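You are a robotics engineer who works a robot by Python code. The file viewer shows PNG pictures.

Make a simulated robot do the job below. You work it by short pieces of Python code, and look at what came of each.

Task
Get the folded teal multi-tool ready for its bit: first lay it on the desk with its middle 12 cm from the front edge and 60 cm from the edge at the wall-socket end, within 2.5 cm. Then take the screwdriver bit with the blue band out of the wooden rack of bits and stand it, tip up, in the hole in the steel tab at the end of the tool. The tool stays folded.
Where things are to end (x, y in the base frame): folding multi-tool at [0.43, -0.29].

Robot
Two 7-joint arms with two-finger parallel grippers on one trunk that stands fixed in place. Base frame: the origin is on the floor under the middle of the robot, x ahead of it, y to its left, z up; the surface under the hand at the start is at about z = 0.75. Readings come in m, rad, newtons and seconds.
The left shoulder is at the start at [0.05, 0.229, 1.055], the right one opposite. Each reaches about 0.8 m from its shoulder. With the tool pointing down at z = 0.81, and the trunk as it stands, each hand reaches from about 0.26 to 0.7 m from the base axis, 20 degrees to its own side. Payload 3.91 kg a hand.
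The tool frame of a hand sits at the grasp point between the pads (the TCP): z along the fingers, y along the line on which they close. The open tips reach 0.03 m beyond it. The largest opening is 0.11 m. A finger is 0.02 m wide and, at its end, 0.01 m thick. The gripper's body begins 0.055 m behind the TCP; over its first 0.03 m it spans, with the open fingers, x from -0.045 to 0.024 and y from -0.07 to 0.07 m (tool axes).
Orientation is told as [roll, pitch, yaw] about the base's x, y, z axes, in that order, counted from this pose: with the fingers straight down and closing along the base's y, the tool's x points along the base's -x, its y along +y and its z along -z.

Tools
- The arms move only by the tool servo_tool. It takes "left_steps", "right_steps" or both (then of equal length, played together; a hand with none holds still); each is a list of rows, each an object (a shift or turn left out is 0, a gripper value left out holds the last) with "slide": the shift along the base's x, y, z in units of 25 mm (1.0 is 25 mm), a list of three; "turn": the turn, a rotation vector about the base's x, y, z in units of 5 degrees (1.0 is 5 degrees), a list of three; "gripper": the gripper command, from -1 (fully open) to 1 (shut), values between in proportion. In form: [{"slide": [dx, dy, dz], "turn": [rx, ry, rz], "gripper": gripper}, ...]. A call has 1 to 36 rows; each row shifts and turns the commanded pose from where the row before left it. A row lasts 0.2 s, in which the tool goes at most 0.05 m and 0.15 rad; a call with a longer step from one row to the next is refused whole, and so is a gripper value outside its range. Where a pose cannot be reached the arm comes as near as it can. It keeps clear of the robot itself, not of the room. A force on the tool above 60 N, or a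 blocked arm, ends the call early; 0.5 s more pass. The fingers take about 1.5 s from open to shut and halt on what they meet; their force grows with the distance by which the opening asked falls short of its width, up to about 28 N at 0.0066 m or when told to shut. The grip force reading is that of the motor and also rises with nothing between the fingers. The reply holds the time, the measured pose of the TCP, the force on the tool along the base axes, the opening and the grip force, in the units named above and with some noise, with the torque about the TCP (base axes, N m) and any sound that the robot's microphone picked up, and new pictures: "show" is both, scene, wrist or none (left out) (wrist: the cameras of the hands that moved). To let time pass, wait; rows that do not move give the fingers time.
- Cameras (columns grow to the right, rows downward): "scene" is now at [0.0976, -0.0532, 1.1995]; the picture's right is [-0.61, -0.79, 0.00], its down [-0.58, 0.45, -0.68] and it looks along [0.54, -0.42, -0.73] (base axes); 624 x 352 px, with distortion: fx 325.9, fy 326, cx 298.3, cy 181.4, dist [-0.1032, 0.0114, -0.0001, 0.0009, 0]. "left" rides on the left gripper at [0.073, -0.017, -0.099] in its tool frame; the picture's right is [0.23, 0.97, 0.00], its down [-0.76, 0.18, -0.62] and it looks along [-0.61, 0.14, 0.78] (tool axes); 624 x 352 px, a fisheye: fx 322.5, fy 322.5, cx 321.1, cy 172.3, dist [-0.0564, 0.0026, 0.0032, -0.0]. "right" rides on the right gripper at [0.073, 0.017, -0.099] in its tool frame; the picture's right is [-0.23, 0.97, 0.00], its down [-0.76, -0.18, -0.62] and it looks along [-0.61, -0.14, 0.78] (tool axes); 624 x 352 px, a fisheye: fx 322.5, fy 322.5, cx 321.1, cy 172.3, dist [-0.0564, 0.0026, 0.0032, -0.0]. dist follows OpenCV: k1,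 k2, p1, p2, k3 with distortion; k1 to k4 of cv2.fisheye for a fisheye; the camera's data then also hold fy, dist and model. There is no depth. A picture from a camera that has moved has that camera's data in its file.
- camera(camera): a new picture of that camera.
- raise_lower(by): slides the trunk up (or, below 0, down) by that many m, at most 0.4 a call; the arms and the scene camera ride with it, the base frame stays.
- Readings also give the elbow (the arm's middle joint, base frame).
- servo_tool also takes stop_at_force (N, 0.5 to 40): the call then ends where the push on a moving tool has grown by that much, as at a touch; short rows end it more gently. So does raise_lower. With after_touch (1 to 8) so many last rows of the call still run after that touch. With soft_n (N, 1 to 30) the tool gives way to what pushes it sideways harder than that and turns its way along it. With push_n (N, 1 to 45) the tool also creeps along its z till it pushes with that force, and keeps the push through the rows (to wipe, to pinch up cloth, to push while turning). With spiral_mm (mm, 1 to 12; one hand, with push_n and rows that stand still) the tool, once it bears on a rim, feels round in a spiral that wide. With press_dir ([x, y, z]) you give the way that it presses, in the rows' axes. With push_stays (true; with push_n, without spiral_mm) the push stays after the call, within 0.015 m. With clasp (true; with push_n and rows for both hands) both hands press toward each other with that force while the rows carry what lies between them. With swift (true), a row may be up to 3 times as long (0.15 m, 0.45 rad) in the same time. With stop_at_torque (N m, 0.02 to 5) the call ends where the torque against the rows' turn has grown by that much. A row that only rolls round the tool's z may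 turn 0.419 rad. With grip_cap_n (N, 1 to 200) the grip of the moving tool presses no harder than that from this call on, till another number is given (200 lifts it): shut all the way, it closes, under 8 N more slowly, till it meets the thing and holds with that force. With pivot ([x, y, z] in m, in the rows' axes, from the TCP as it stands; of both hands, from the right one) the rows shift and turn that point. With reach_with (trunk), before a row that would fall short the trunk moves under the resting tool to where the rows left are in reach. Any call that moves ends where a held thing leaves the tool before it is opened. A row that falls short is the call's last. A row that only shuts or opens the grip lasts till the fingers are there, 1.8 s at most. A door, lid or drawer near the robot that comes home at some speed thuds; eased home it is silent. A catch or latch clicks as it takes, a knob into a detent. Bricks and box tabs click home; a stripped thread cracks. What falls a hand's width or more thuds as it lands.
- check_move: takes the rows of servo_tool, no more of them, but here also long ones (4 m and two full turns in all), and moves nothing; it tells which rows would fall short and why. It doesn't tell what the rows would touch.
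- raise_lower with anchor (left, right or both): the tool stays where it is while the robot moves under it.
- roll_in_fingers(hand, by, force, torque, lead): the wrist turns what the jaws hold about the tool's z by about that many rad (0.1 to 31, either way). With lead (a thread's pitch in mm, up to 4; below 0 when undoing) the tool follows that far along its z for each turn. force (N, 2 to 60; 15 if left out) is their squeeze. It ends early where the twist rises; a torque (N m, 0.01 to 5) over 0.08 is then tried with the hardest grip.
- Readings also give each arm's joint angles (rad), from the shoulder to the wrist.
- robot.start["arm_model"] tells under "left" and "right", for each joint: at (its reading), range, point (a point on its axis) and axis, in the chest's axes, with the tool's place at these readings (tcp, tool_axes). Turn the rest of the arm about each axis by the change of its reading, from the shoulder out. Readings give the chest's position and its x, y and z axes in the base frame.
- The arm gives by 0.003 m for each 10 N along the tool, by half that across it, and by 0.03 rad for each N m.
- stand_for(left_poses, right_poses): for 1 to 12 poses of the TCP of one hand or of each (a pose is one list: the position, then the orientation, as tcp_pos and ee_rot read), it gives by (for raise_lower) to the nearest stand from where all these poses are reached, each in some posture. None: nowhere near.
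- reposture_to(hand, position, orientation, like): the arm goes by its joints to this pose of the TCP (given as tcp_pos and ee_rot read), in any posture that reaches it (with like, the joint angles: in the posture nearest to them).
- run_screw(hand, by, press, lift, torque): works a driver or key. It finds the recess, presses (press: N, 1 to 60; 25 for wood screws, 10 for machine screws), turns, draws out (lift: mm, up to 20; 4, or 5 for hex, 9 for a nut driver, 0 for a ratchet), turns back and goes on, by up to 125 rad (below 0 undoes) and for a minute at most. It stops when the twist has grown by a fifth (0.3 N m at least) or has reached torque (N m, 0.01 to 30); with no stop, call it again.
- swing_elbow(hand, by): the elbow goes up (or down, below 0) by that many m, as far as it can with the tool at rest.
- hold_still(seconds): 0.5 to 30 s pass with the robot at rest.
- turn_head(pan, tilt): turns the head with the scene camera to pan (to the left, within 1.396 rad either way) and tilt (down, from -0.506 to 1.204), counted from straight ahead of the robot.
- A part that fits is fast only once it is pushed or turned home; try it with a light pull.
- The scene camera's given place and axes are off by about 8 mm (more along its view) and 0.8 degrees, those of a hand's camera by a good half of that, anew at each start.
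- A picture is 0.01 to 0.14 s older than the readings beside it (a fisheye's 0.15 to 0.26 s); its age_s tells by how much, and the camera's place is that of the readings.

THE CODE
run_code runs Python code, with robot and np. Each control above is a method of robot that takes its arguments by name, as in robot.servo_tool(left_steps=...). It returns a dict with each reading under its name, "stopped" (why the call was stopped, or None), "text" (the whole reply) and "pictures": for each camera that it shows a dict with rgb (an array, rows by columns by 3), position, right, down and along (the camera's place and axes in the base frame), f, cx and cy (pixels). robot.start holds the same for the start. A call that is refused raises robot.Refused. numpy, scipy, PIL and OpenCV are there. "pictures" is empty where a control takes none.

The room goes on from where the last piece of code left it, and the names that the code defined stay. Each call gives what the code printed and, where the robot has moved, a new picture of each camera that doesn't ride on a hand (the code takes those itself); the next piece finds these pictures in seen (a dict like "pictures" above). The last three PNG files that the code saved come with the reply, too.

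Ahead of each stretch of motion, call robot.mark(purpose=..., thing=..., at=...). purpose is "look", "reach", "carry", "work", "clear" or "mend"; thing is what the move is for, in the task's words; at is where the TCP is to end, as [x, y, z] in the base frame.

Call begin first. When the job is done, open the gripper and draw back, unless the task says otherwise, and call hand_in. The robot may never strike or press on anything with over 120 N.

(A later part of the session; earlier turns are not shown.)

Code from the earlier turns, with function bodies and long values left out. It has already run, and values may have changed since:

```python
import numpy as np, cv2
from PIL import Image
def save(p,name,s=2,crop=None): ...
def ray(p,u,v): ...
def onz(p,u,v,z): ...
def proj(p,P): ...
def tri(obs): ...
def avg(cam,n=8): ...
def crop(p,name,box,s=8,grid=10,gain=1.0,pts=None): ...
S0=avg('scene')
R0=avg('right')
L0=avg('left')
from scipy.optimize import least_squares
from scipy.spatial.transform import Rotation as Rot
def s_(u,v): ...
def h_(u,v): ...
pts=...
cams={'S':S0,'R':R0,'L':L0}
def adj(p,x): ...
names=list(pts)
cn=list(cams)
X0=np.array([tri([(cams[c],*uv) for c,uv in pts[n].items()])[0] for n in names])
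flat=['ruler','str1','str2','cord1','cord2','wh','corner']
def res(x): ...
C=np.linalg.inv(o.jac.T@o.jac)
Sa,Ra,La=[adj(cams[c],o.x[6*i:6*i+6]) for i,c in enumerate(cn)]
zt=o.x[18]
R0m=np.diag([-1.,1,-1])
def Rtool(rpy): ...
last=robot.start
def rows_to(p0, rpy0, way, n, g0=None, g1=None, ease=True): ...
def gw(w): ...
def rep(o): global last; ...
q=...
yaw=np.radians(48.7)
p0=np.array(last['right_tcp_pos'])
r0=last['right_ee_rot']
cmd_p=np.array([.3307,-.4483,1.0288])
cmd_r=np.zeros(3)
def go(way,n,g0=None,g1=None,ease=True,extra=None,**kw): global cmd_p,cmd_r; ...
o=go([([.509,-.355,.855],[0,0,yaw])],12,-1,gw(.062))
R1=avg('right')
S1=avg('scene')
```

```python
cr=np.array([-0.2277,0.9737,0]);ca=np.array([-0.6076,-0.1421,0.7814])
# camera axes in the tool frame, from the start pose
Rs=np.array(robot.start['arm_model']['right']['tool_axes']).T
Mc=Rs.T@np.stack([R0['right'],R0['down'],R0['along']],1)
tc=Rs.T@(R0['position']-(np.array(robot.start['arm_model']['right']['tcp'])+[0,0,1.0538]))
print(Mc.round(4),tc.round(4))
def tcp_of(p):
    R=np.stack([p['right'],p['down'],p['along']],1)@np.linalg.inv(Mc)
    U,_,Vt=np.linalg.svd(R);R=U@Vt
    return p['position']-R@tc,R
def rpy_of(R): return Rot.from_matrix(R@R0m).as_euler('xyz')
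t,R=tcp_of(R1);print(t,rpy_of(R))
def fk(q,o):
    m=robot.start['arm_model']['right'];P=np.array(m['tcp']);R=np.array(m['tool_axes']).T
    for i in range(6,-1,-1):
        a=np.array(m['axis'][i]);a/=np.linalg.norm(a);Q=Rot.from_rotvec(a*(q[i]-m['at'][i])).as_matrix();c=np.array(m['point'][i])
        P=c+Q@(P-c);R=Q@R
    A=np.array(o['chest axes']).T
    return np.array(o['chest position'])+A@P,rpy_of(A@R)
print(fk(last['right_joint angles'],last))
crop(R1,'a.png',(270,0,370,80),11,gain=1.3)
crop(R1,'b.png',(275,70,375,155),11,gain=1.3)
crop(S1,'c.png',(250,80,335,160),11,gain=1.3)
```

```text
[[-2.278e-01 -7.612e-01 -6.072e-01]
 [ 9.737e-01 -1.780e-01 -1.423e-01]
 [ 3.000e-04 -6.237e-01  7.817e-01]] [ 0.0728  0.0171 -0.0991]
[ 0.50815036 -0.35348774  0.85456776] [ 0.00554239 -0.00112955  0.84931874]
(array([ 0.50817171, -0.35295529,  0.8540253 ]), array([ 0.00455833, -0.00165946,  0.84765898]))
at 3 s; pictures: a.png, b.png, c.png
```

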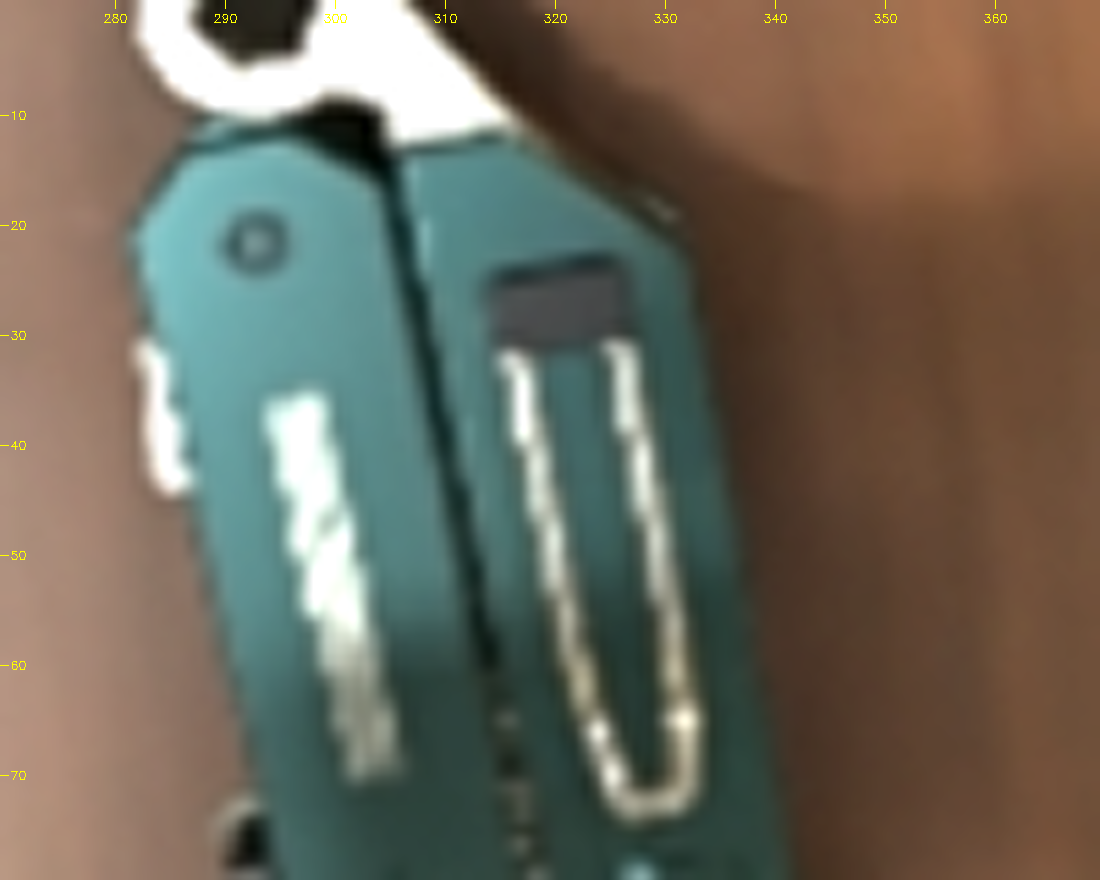

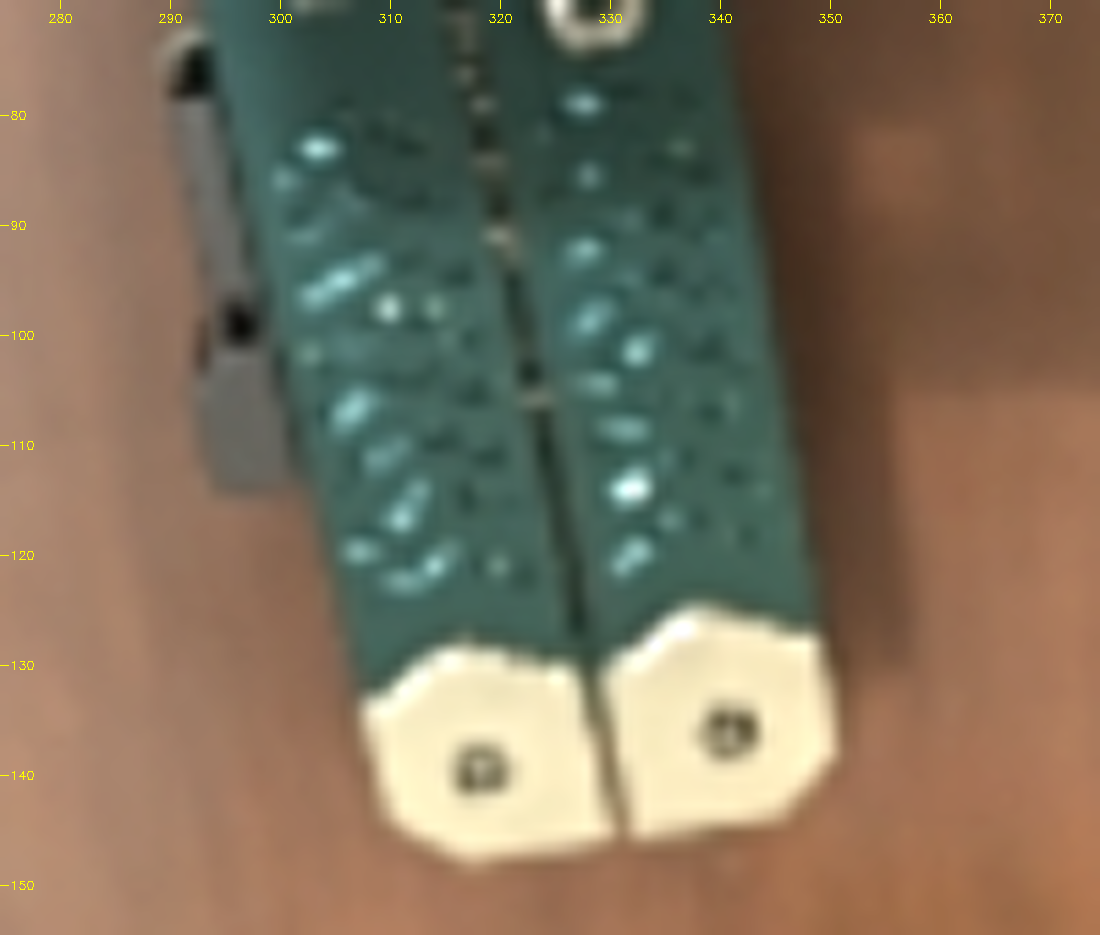

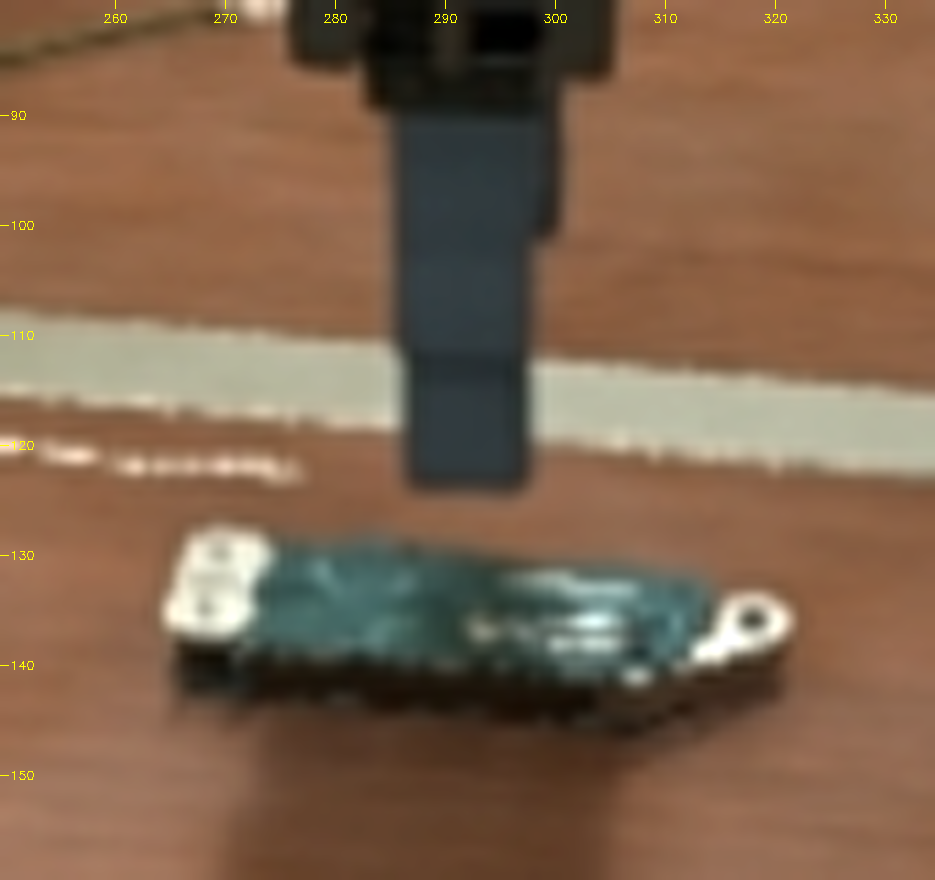

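```python
crop(R1,'b.png',(215,95,290,170),12,gain=2.2)
crop(R1,'c.png',(380,65,455,140),12,gain=2.2)
pts['p1']['R1']=(318.3,139.5);pts['p2']['R1']=(340.8,136)
pts['hole']['R1']=(292.6,0.2)
pts['screw']={'R':(395.3,124.6),'R1':(292.7,21.6),'L':(82,6.5)}
pts['cord2']['R1']=h_(240,383)
pts['lighter']['R1']=h_(44,176)
cams['R1']=R1
def mount(p,x):
    t,R=tcp_of(p);q=dict(p);Q=R@Rot.from_rotvec(x[3:6]).as_matrix()@R.T
    q['position']=p['position']+R@x[:3]
    for k in('right','down','along'): q[k]=Q@p[k]
    return q
def getcam(c,x):
    if c[0]=='S': return adj(cams[c],x[0:6])
    if c[0]=='R': return mount(cams[c],x[6:12])
    return adj(cams[c],x[12:18])
def ba(extra=None):
    names=list(pts)
    X0=np.array([tri([(cams[c],*uv) for c,uv in pts[n].items()])[0] for n in names])
    def res(x):
        r=[];cs={c:getcam(c,x) for c in cams}
        for i in range(3):
            d=x[6*i:6*i+6];k=1 if i==0 else .55
            r+=list(d[:3]/(.006*k))+list(d[3:]/(np.radians(.6)*k))
        zt=x[18];X=x[19:].reshape(-1,3)
        for n,P in zip(names,X):
            for c,uv in pts[n].items(): r+=list((proj(cs[c],P)[0]-uv)/.6)
            if n in flat: r.append((P[2]-zt-.001)/.001)
        if extra: r+=extra(x,cs,dict(zip(names,X)))
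        return np.array(r)
    o=least_squares(res,np.r_[np.zeros(18),.76,X0.ravel()],loss='soft_l1',x_scale=.01)
    C=np.linalg.inv(o.jac.T@o.jac)
    print(o.cost,o.x[:18].reshape(3,6).round(4),'table',o.x[18],'sd',np.sqrt(np.diag(C))[6:12].round(4),np.sqrt(C[18,18]))
    return o.x,dict(zip(names,o.x[19:].reshape(-1,3)))
x,PP=ba()
for n in PP: print(n,PP[n].round(4))
def topview(p,name,c,half,z,ang=0,px=900,gain=1.3,marks=()):
    # picture right = direction ang, up = ang+90deg
    e1=np.array([np.cos(ang),np.sin(ang),0]);e2=np.array([-np.sin(ang),np.cos(ang),0])
    g=(np.arange(px)-(px-1)/2)/px*2*half
    U,V=np.meshgrid(g,-g);P=np.array([c[0],c[1],z])+U[...,None]*e1+V[...,None]*e2
    uv=proj(p,P.reshape(-1,3)).reshape(px,px,2).astype(np.float32)
    im=np.clip(cv2.remap(p['rgb'].astype(np.float32),uv[...,0],uv[...,1],cv2.INTER_CUBIC)*gain,0,255).astype(np.uint8)
    st=10 if half>.03 else (5 if half>.012 else 1)
    for m in range(-int(half*1000)//st*st,int(half*1000)+1,st):
        X=int(round((px-1)/2+m/1000/half*px/2));Y=int(round((px-1)/2-m/1000/half*px/2))
        cv2.line(im,(X,0),(X,8),(255,255,0),1);cv2.putText(im,str(m),(X-10,22),0,.4,(255,255,0),1)
        cv2.line(im,(0,Y),(8,Y),(255,255,0),1);cv2.putText(im,str(m),(10,Y+4),0,.4,(255,255,0),1)
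    for a,b in marks: cv2.circle(im,(int(round((px-1)/2+a/half*px/2)),int(round((px-1)/2-b/half*px/2))),2,(255,0,255),-1)
    if name: Image.fromarray(im).save(name)
    return im
topview(getcam('R1',x),'a.png',(.509,-.355),.07,PP['p1'][2],yaw)
```

```text
11.695954762248544 [[ 0.0039 -0.0003 -0.0084  0.004   0.0063  0.0096]
 [-0.0024  0.0008 -0.0102  0.0073 -0.0079  0.0018]
 [ 0.0013  0.0079 -0.002   0.0042 -0.0014 -0.0015]] table 0.7566925572104396 sd [0.0026 0.0026 0.0052 0.0048 0.0059 0.0046] 0.006392552666067766
hole [ 0.4803 -0.393   0.7705]
p1 [ 0.552  -0.3241  0.7728]
p2 [ 0.5397 -0.3133  0.7739]
ruler [ 0.5044 -0.478   0.758 ]
str1 [ 0.8456 -0.1566  0.7577]
str2 [0.6858 0.0186 0.7578]
cord1 [ 0.9017 -0.2554  0.7577]
cord2 [ 0.7282 -0.4541  0.7573]
wh [ 0.581  -0.3592  0.7577]
lighter [ 0.6698 -0.6095  0.7591]
switch [ 0.6199 -0.7082  0.7861]
corner [ 0.4121 -1.1263  0.7576]
e1 [ 0.3803 -0.5707  0.775 ]
e2 [ 0.3605 -0.5911  0.7744]
sl4 [ 0.4    -0.5508  0.7755]
h4 [ 0.4254 -0.5762  0.7764]
t25 [ 0.3252 -0.6749  0.7782]
h3 [ 0.3004 -0.6503  0.776 ]
knob [ 0.4272 -0.7193  0.8046]
screw [ 0.491  -0.3854  0.7733]
at 3 s; pictures: b.png, c.png, a.png
```

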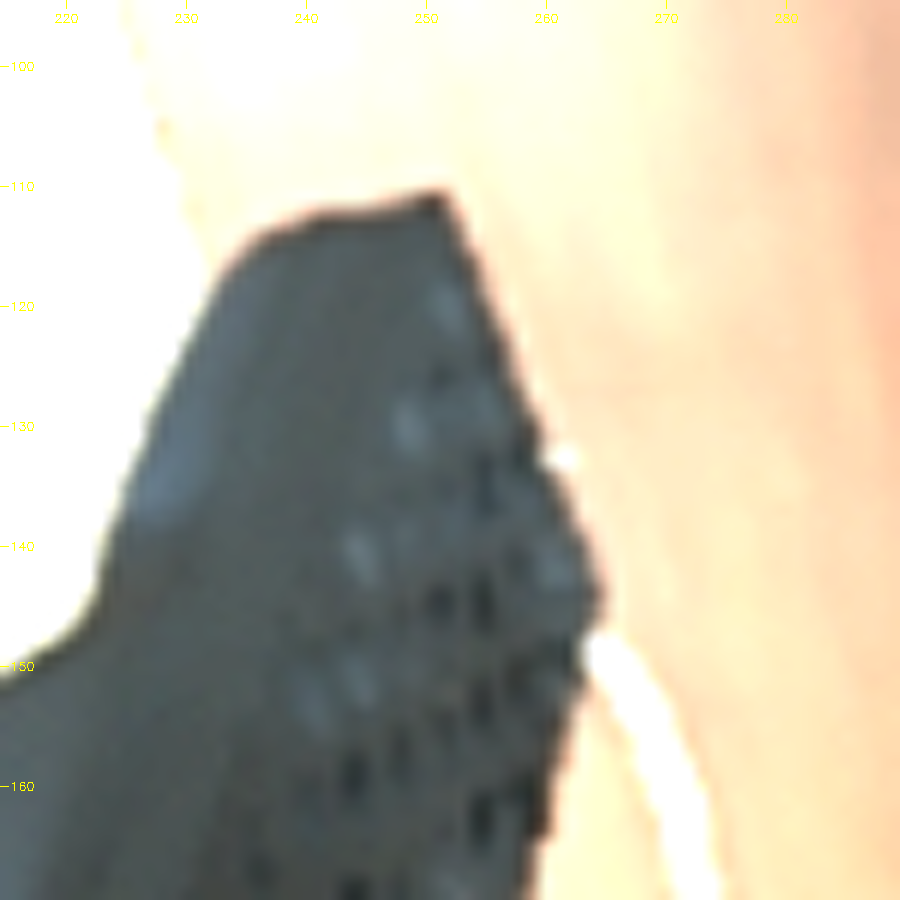

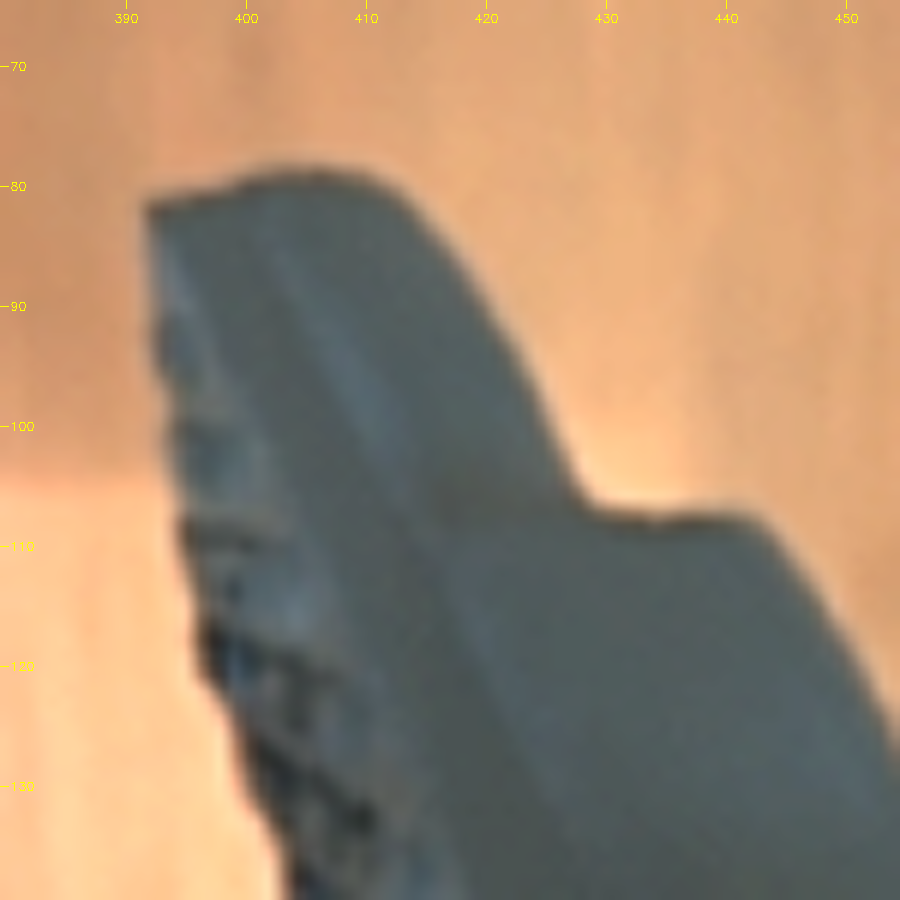

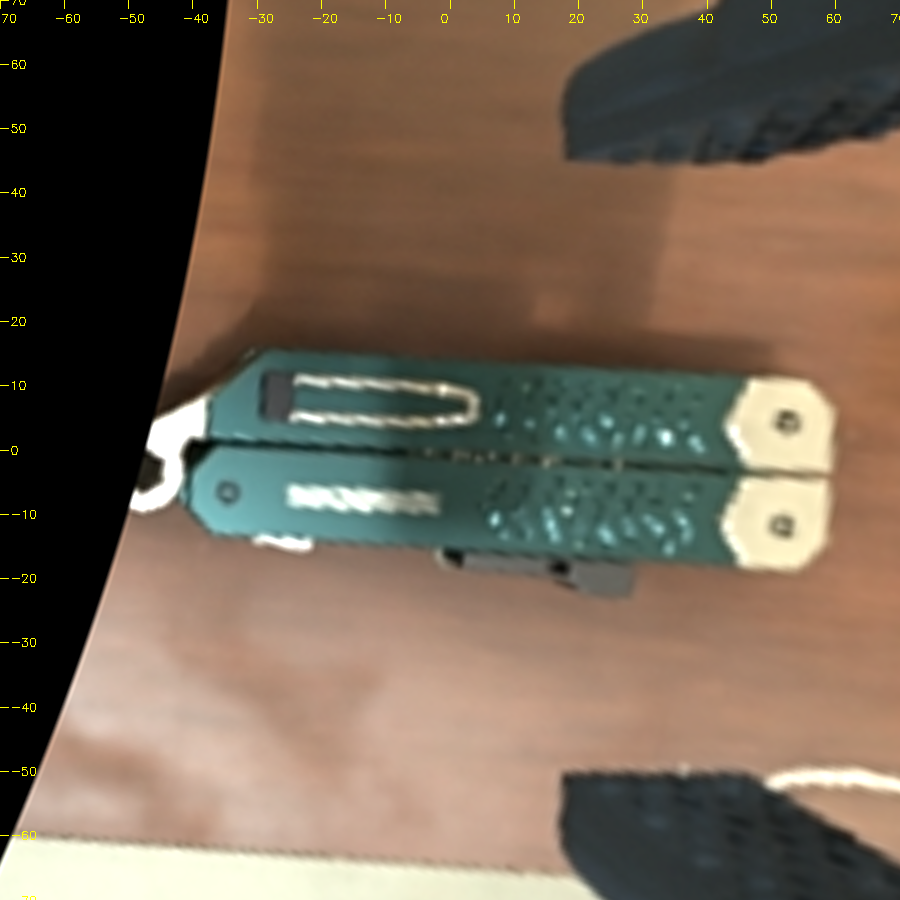

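```python
crop(R0,'b.png',(175,110,235,170),14,gain=1.8)
crop(R0,'c.png',(425,62,485,122),14,gain=1.8)
fing={'R1':(.062,[(1,-1,251.7,110.2),(-1,-1,264.7,144.5),(1,1,391.5,81.5),(-1,1,396,120)])}
for c,(w,L) in fing.items():
    t,R=tcp_of(cams[c])
    for sx,sy,u,v in L:
        P=t+R@[sx*.01,sy*w/2,.03]
        print(sx,sy,(u,v),proj(cams[c],P).round(1),proj(getcam(c,x),P).round(1))
t,R=tcp_of(R0)
for sx in(1,-1):
  for sy in (-1,1):
    P=t+R@[sx*.01,sy*.1098/2,.03];print(sx,sy,proj(R0,P).round(1),proj(getcam('R',x),P).round(1))
```

```text
1 -1 (251.7, 110.2) [[251.4 120.4]] [[253.9 103.5]]
-1 -1 (264.7, 144.5) [[264.9 154.2]] [[266.5 136.5]]
1 1 (391.5, 81.5) [[384.2  92.7]] [[379.9  76.8]]
-1 1 (396, 120) [[389.5 130.1]] [[385.6 113. ]]
1 -1 [[207.4 131.6]] [[211.7 114.8]]
1 1 [[434.8  84.6]] [[428.3  69.3]]
-1 -1 [[222.6 163.2]] [[225.9 145.7]]
-1 1 [[436.8 121.9]] [[431.1 105.5]]
at 3 s; pictures: b.png, c.png
```

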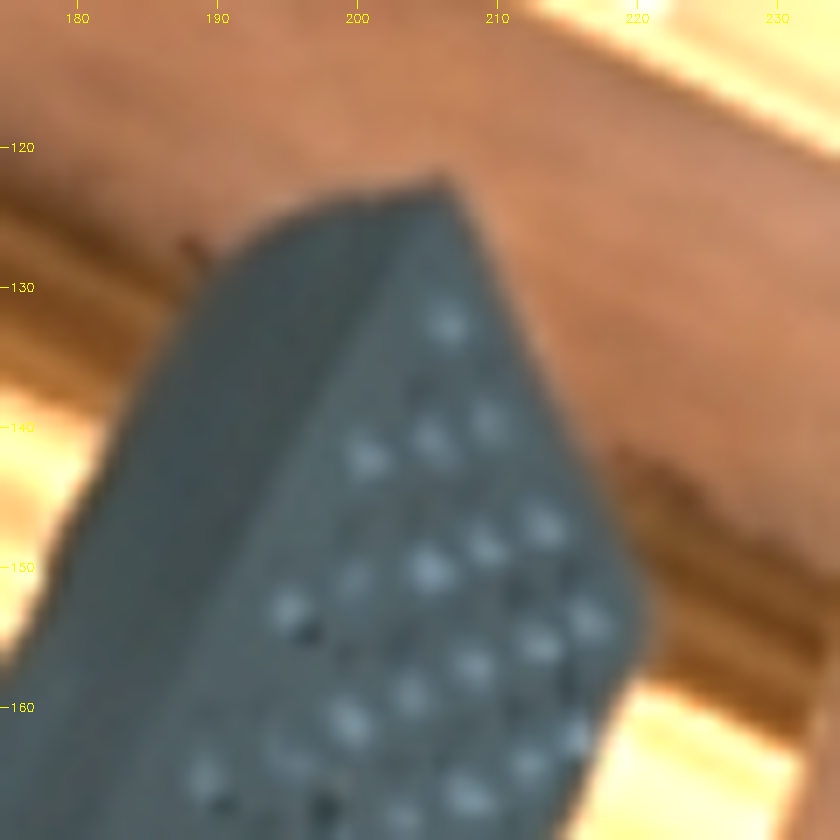

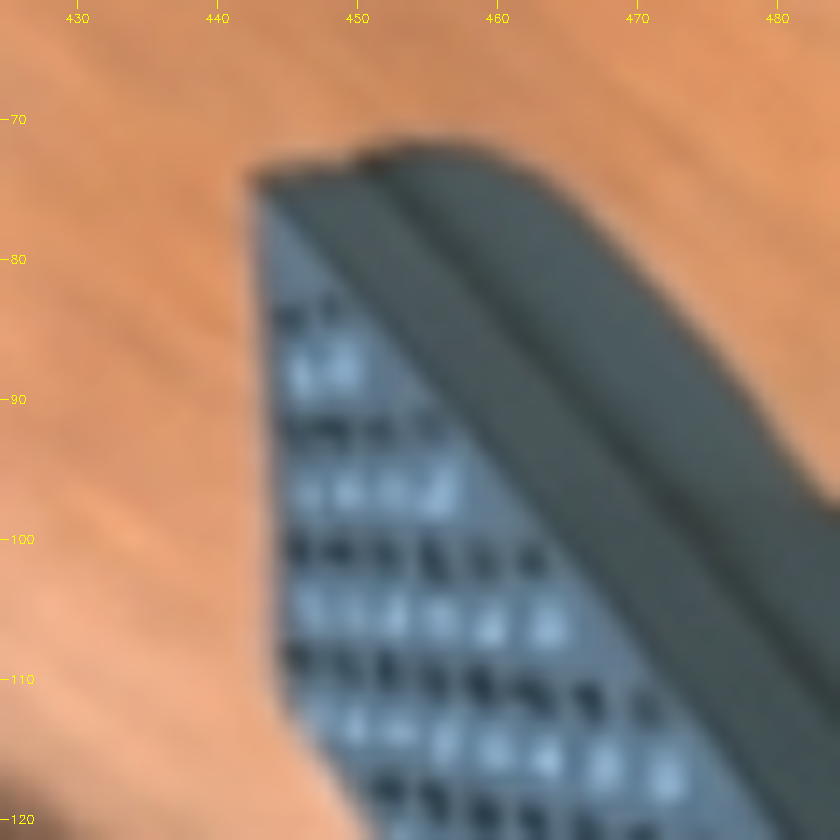

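```python
fing['R']=(.1098,[(1,-1,206.3,122.3),(-1,-1,221.5,154),(1,1,442.2,73.8),(-1,1,444,111.5)])
NP=22
def ba(extra=None,sig={}):
    names=list(pts)
    X0=np.array([tri([(cams[c],*uv) for c,uv in pts[n].items()])[0] for n in names])
    def res(x):
        r=[];cs={c:getcam(c,x) for c in cams}
        for i in range(3):
            d=x[6*i:6*i+6];k=1 if i==0 else .55
            r+=list(d[:3]/(.006*k))+list(d[3:]/(np.radians(.6)*k))
        zt=x[18];X=x[NP:].reshape(-1,3)
        r+=[x[19]/.002,x[20]/.001,x[21]/.001,(zt-.75)/.01]
        for c,(w,L) in fing.items():
            t,R=tcp_of(cams[c])
            for sx,sy,u,v in L:
                P=t+R@[sx*(.01+x[20]),sy*(w/2+x[19]),.03+x[21]]
                r+=list((proj(cs[c],P)[0]-(u,v))/.6)
        for n,P in zip(names,X):
            for c,uv in pts[n].items(): r+=list((proj(cs[c],P)[0]-uv)/sig.get(n,.6))
            if n in flat: r.append((P[2]-zt-.001)/.001)
        if extra: r+=extra(x,cs,dict(zip(names,X)))
        return np.array(r)
    o=least_squares(res,np.r_[np.zeros(18),.76,0,0,0,X0.ravel()],loss='soft_l1',x_scale=.01)
    C=np.linalg.inv(o.jac.T@o.jac)
    print(o.cost,o.x[:18].reshape(3,6).round(4),'table',o.x[18:NP].round(4),'sd',np.sqrt(np.diag(C))[6:12].round(4),np.sqrt(C[18,18]))
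    return o.x,dict(zip(names,o.x[NP:].reshape(-1,3)))
x,PP=ba()
for n in PP: print(n,PP[n].round(4))
topview(getcam('R1',x),'a.png',(.509,-.355),.07,PP['p1'][2],yaw)
```

```text
16.22533192962331 [[ 0.0027 -0.001  -0.0158  0.0079  0.0064  0.0136]
 [-0.0037 -0.0026 -0.0004  0.0024 -0.0089 -0.0023]
 [ 0.0031  0.0091 -0.0085  0.0086 -0.0006  0.0006]] table [ 7.445e-01  1.200e-03 -1.000e-04 -5.000e-04] sd [0.0008 0.0005 0.0014 0.0023 0.0029 0.002 ] 0.002866143662857229
hole [ 0.4835 -0.3933  0.7583]
p1 [ 0.5555 -0.3234  0.7611]
p2 [ 0.543  -0.3126  0.7622]
ruler [ 0.5079 -0.4788  0.7457]
str1 [ 0.8525 -0.1539  0.7455]
str2 [0.6911 0.023  0.7456]
cord1 [ 0.9089 -0.2533  0.7455]
cord2 [ 0.7332 -0.4537  0.7451]
wh [ 0.585  -0.3588  0.7455]
lighter [ 0.6745 -0.61    0.7468]
switch [ 0.6251 -0.7101  0.773 ]
corner [ 0.4161 -1.1258  0.7454]
e1 [ 0.3833 -0.5727  0.7624]
e2 [ 0.3635 -0.5932  0.7618]
sl4 [ 0.403  -0.5526  0.7629]
h4 [ 0.4287 -0.578   0.7638]
t25 [ 0.3281 -0.6775  0.7654]
h3 [ 0.3031 -0.6529  0.7633]
knob [ 0.4308 -0.7216  0.792 ]
screw [ 0.4943 -0.3856  0.7612]
at 3 s; pictures: a.png
```

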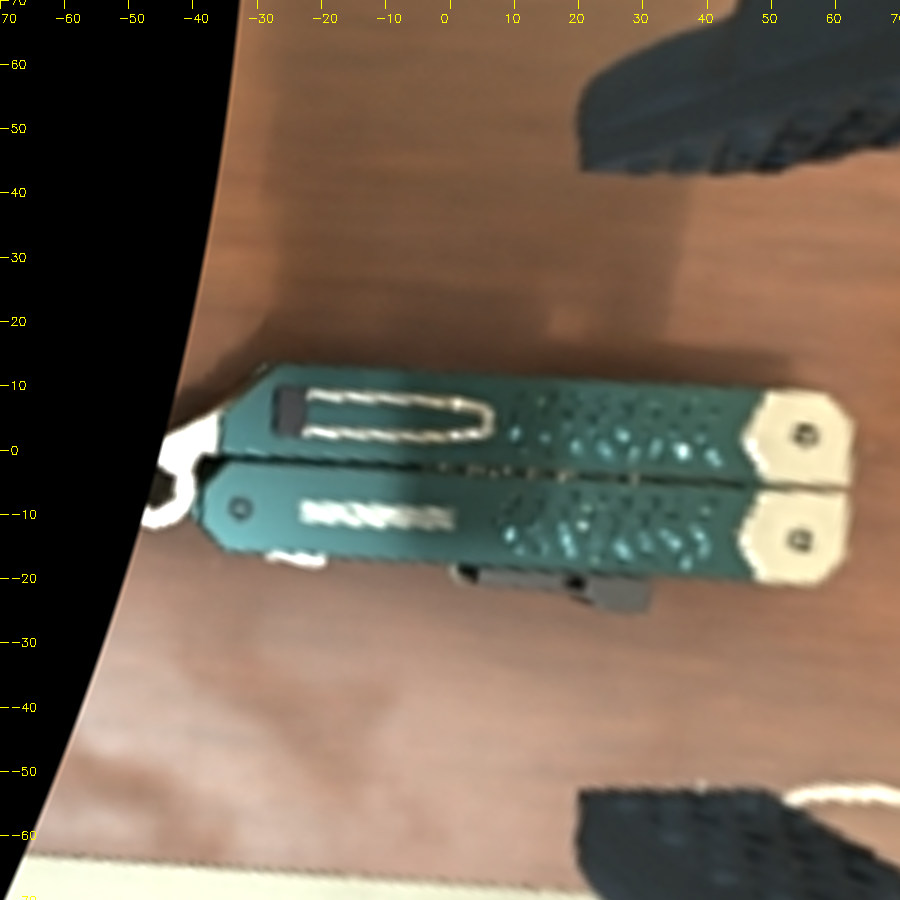

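```python
yaw1=np.radians(45.7)
robot.mark(purpose='reach',thing='folded teal multi-tool',at=[.505,-.364,.782])
o=go([([.5052,-.3640,.815],[0,0,yaw1]),([.5052,-.3645,.785],[0,0,yaw1])],7,gw(.062),gw(.05))
R2=avg('right');S2=avg('scene')
t,R=tcp_of(R2);print(t,rpy_of(R))
save(R2,'r.png',2)
crop(S2,'c.png',(250,95,335,160),11,gain=1.3)
topview(getcam('R1',x) if 0 else mount(R2,x[6:12]),'a.png',t[:2],.07,PP['p1'][2],yaw1)
```

```text
t 4.8 stopped None
  right_tcp_pos [0.506, -0.3643, 0.7846]
  right_ee_rot [0.002, -0.001, 0.802]
  right_force [0.5, 0.0, -0.9]
  right_moment [0.04, -0.01, 0.0]
  right_gripper_width 0.0501
  right_grasp_force 0.0
  right_joint angles [-1.152, 2.337, 0.618, 1.456, 1.997, -1.0, -0.417]
  right_elbow [0.2611, -0.4414, 1.1294]
  chest position [-0.0007, 0.0001, 1.0538]
[ 0.50555968 -0.36528497  0.78417622] [0.00197835 0.00094587 0.80215382]
at 5 s; pictures: scene, r.png, c.png, a.png
```

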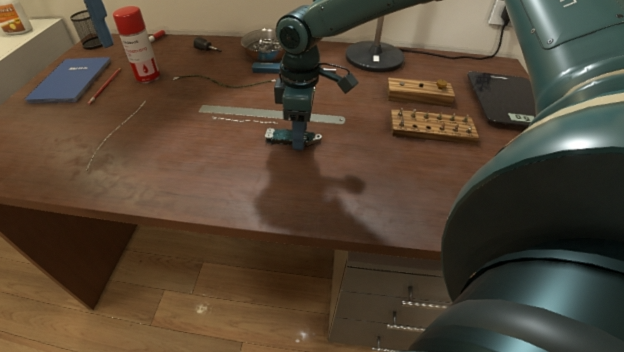

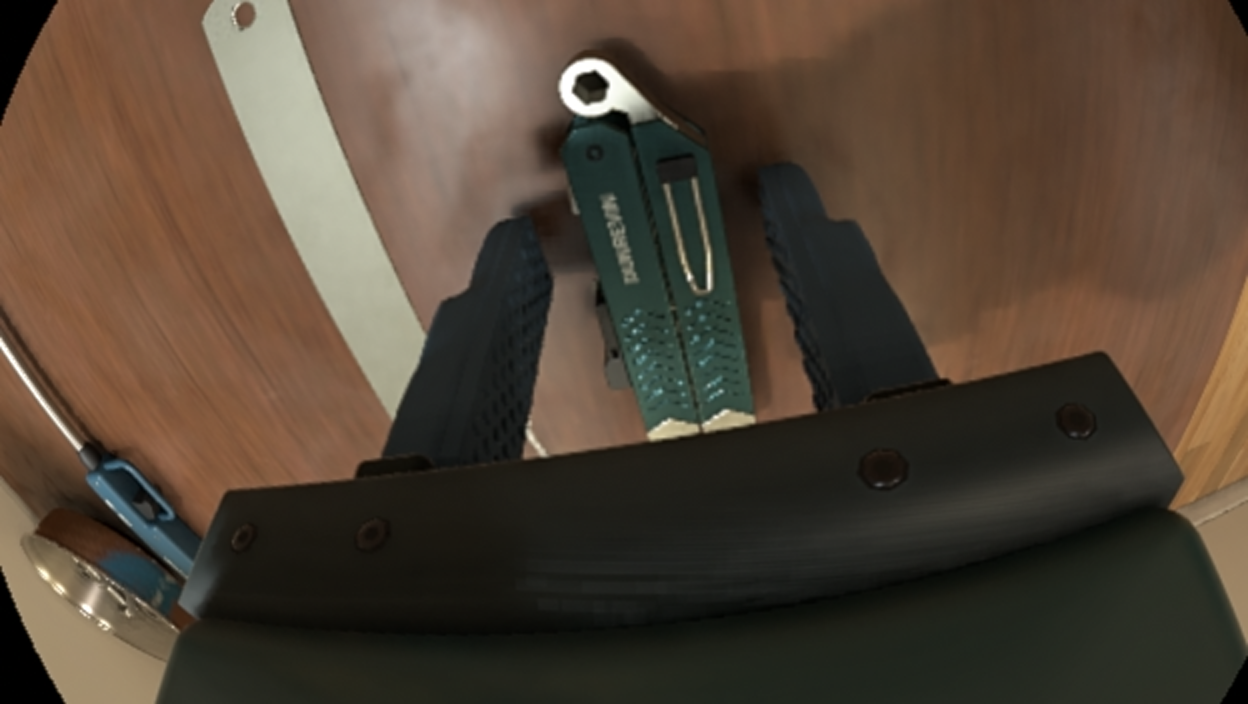

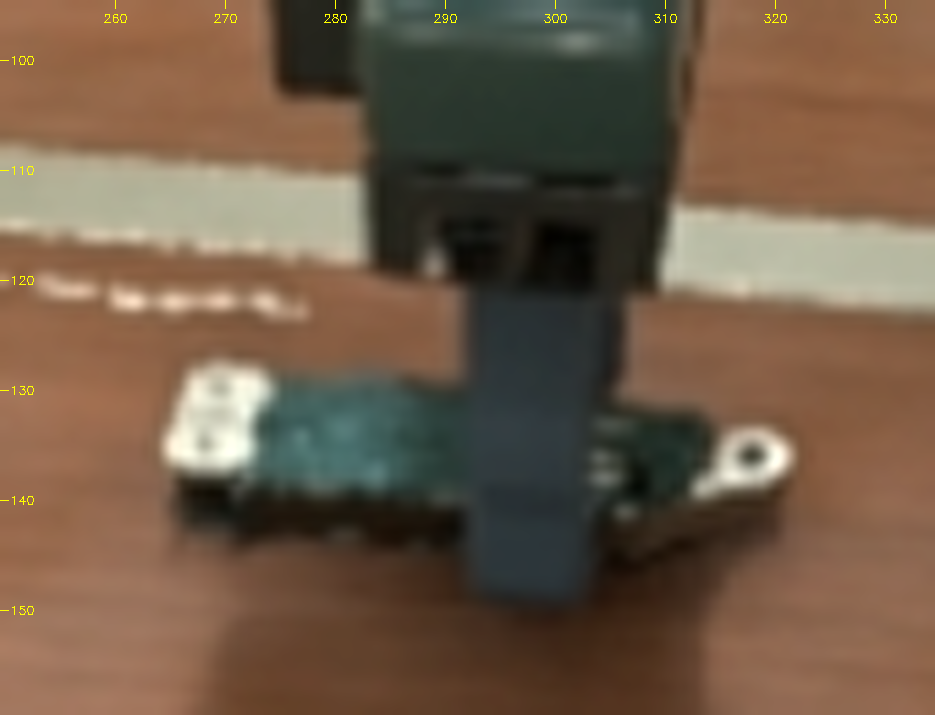

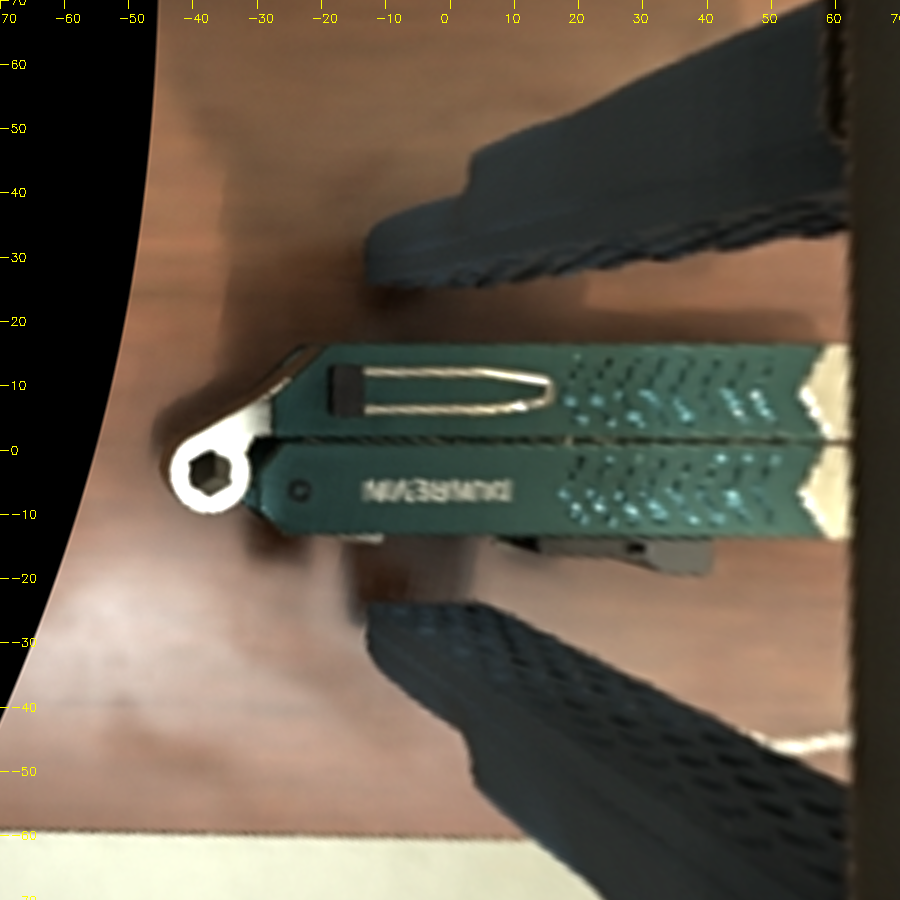

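```python
crop(R2,'a.png',(270,20,360,100),12,gain=1.2)
crop(R1,'b.png',(275,0,345,80),12,gain=1.0)
crop(R2,'c.png',(95,0,155,40),12,gain=1.0)
```

```text
at 5 s; pictures: a.png, b.png, c.png
```

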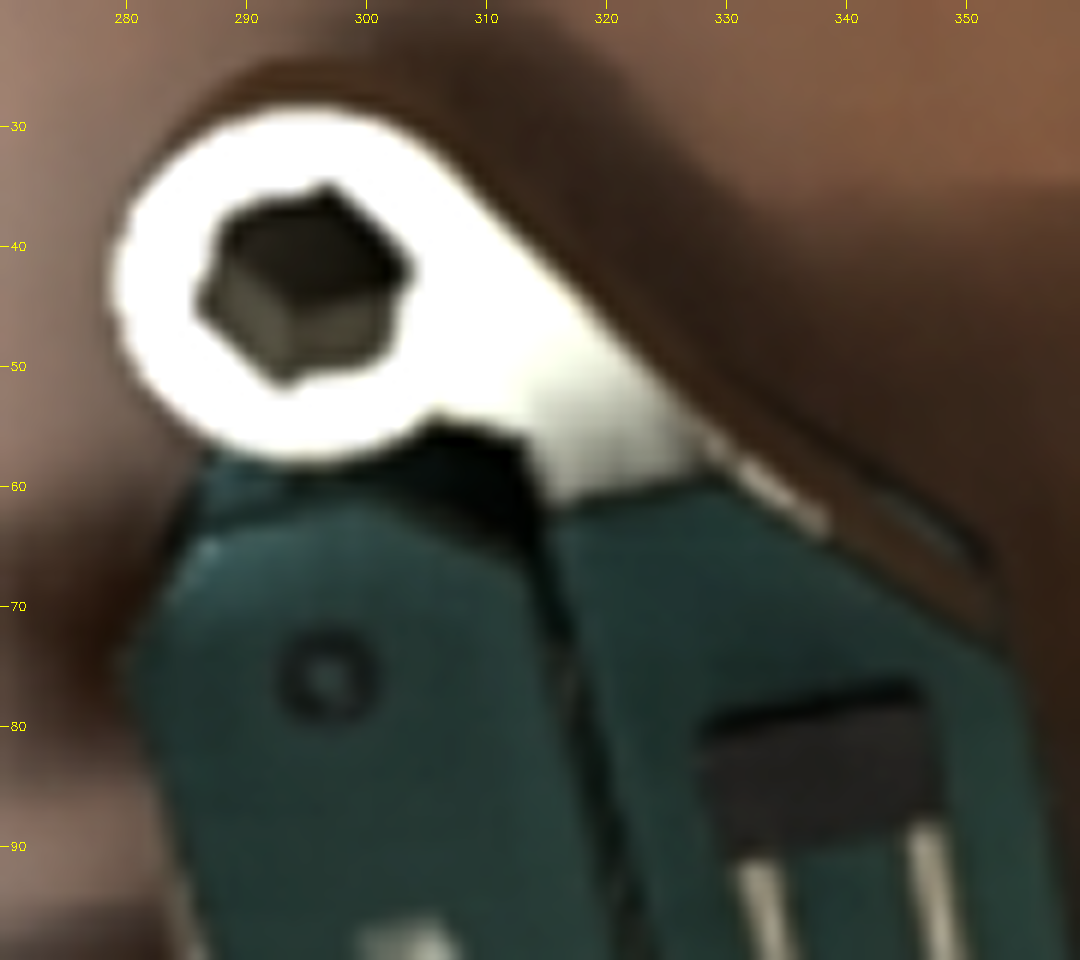

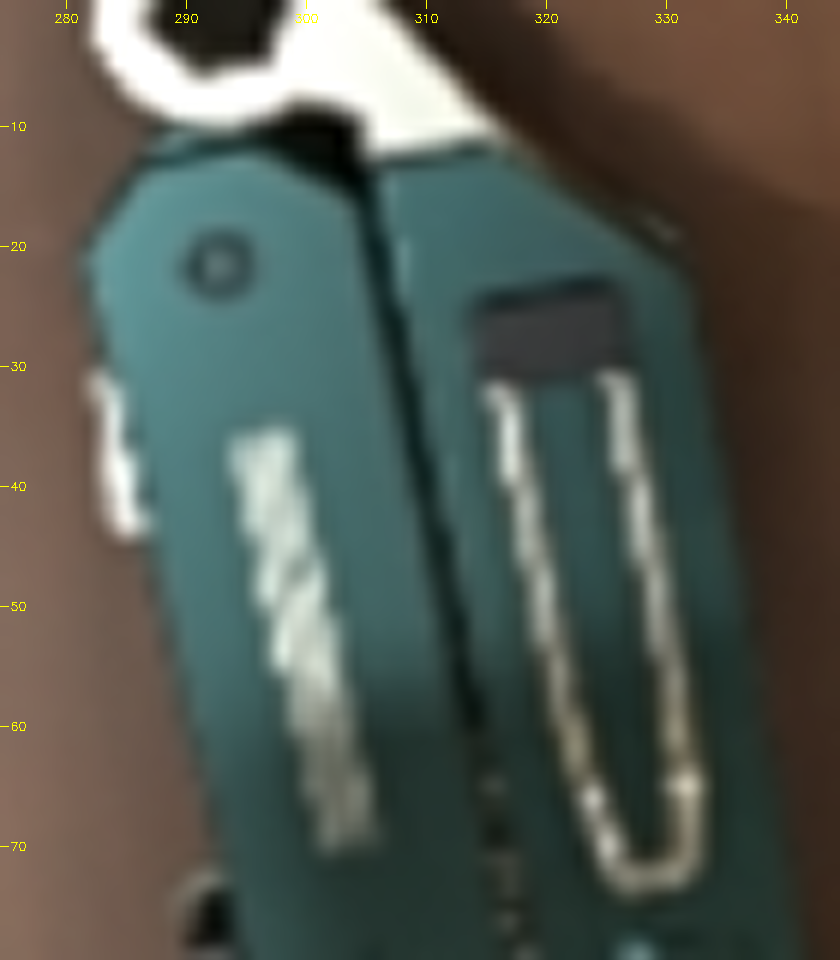

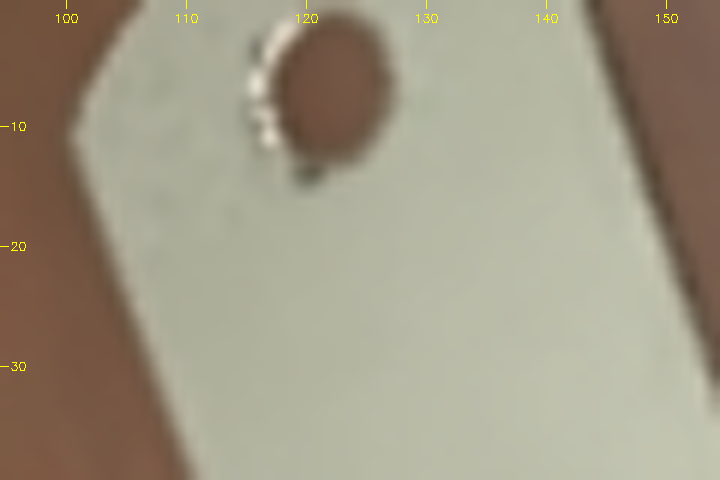

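```python
cams['R2']=R2
pts['hole']['R2']=(294.9,43.3);pts['hole']['R1']=(292.7,0.0)
pts['screw']['R2']=(296.7,76.0);pts['screw']['R1']=(292.7,21.5)
pts['ruler']['R2']=(122,7)
pts['clipa']={'R1':(316,31.3),'R2':(332.4,91.2)}
pts['clipb']={'R1':(325.7,30.3),'R2':(346.6,88.2)}
pts['clipe']={'R1':(328.5,72.7),'R2':(351,145.7)}
x,PP=ba()
for n in PP: print(n,PP[n].round(4))
t,R=tcp_of(R2)
for n in ('hole','screw','p1','p2'): print(n,(R.T@(PP[n]-t)).round(4))
topview(mount(R2,x[6:12]),'a.png',t[:2],.05,PP['screw'][2],yaw1)
topview(mount(R2,x[6:12]),'b.png',PP['hole'][:2],.008,PP['hole'][2],yaw1,gain=1)
```

```text
19.899879265925108 [[ 0.0017 -0.0003 -0.0157  0.0074  0.0062  0.0132]
 [-0.0041 -0.0023 -0.0004  0.0038 -0.0065 -0.0012]
 [ 0.003   0.0107 -0.0087  0.0066 -0.0007 -0.0003]] table [ 7.439e-01  1.200e-03 -1.000e-04 -5.000e-04] sd [0.0006 0.0004 0.0014 0.0017 0.0017 0.002 ] 0.0024710502385894327
hole [ 0.4833 -0.3939  0.7571]
p1 [ 0.5556 -0.3235  0.7604]
p2 [ 0.5431 -0.3128  0.7615]
ruler [ 0.5074 -0.4802  0.7452]
str1 [ 0.8529 -0.1538  0.7449]
str2 [0.6912 0.0235 0.745 ]
cord1 [ 0.9096 -0.2535  0.7449]
cord2 [ 0.7336 -0.4543  0.7446]
wh [ 0.5849 -0.3593  0.7448]
lighter [ 0.6745 -0.6105  0.747 ]
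switch [ 0.624  -0.7104  0.773 ]
corner [ 0.4153 -1.1282  0.7448]
e1 [ 0.3827 -0.5732  0.7621]
e2 [ 0.3629 -0.5937  0.7614]
sl4 [ 0.4025 -0.5531  0.7625]
h4 [ 0.4281 -0.5785  0.7635]
t25 [ 0.3275 -0.6782  0.7651]
h3 [ 0.3024 -0.6536  0.7629]
knob [ 0.4301 -0.722   0.792 ]
screw [ 0.4944 -0.3861  0.7597]
clipa [ 0.4914 -0.3706  0.762 ]
clipb [ 0.4879 -0.3658  0.7596]
clipe [ 0.5097 -0.3481  0.7617]
hole [ 0.036  -0.0039  0.0271]
screw [ 0.0227 -0.0065  0.0245]
p1 [-0.0648 -0.007   0.0237]
p2 [-0.0639  0.0095  0.0226]
at 5 s; pictures: a.png, b.png
```

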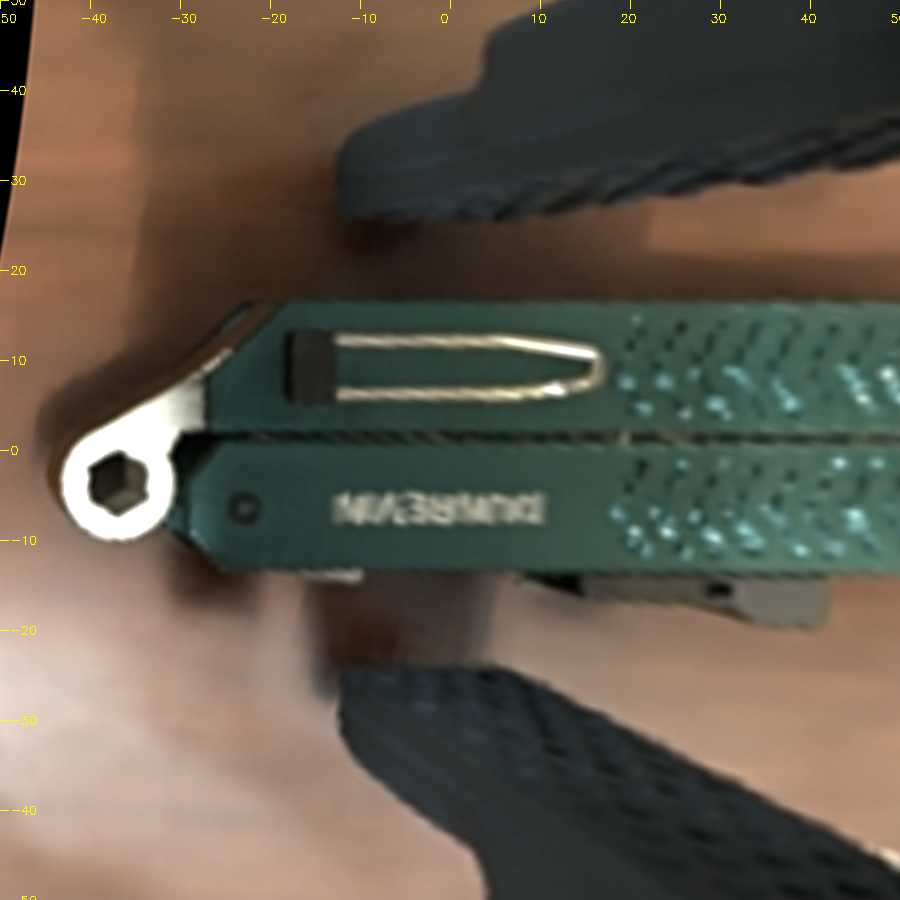

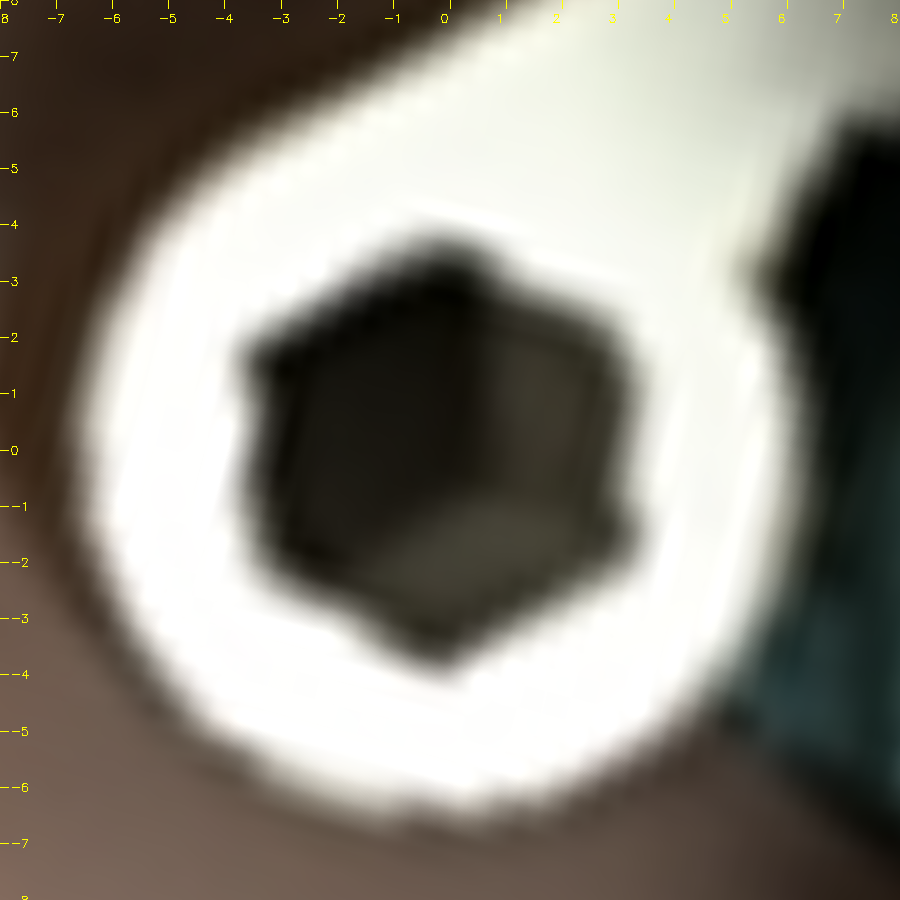

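```python
e1=np.array([np.cos(yaw1),np.sin(yaw1),0]);e2=np.array([-np.sin(yaw1),np.cos(yaw1),0])
tgt=cmd_p+.0012*e2+np.array([0,0,-.0062])
robot.mark(purpose='reach',thing='folded teal multi-tool',at=tgt.tolist())
o=go([(tgt,[0,0,yaw1])],2,gw(.05),gw(.042),extra=[{'gripper':1}])
R3=avg('right')
t,R=tcp_of(R3);print(t,rpy_of(R))
save(R3,'r.png',2)
```

```text
t 6.1 stopped None
  right_tcp_pos [0.5042, -0.3647, 0.7803]
  right_ee_rot [0.003, 0.0, 0.799]
  right_force [0.6, -0.4, -0.3]
  right_moment [0.01, 0.0, -0.04]
  right_gripper_width 0.029
  right_grasp_force 28.1
  right_joint angles [-1.164, 2.339, 0.614, 1.457, 1.991, -0.986, -0.412]
  right_elbow [0.26, -0.4441, 1.1293]
  chest position [-0.0007, 0.0001, 1.0538]
[ 0.50506484 -0.36470643  0.77941159] [3.26763357e-03 1.61452889e-04 8.01095866e-01]
at 6 s; pictures: scene, r.png
```

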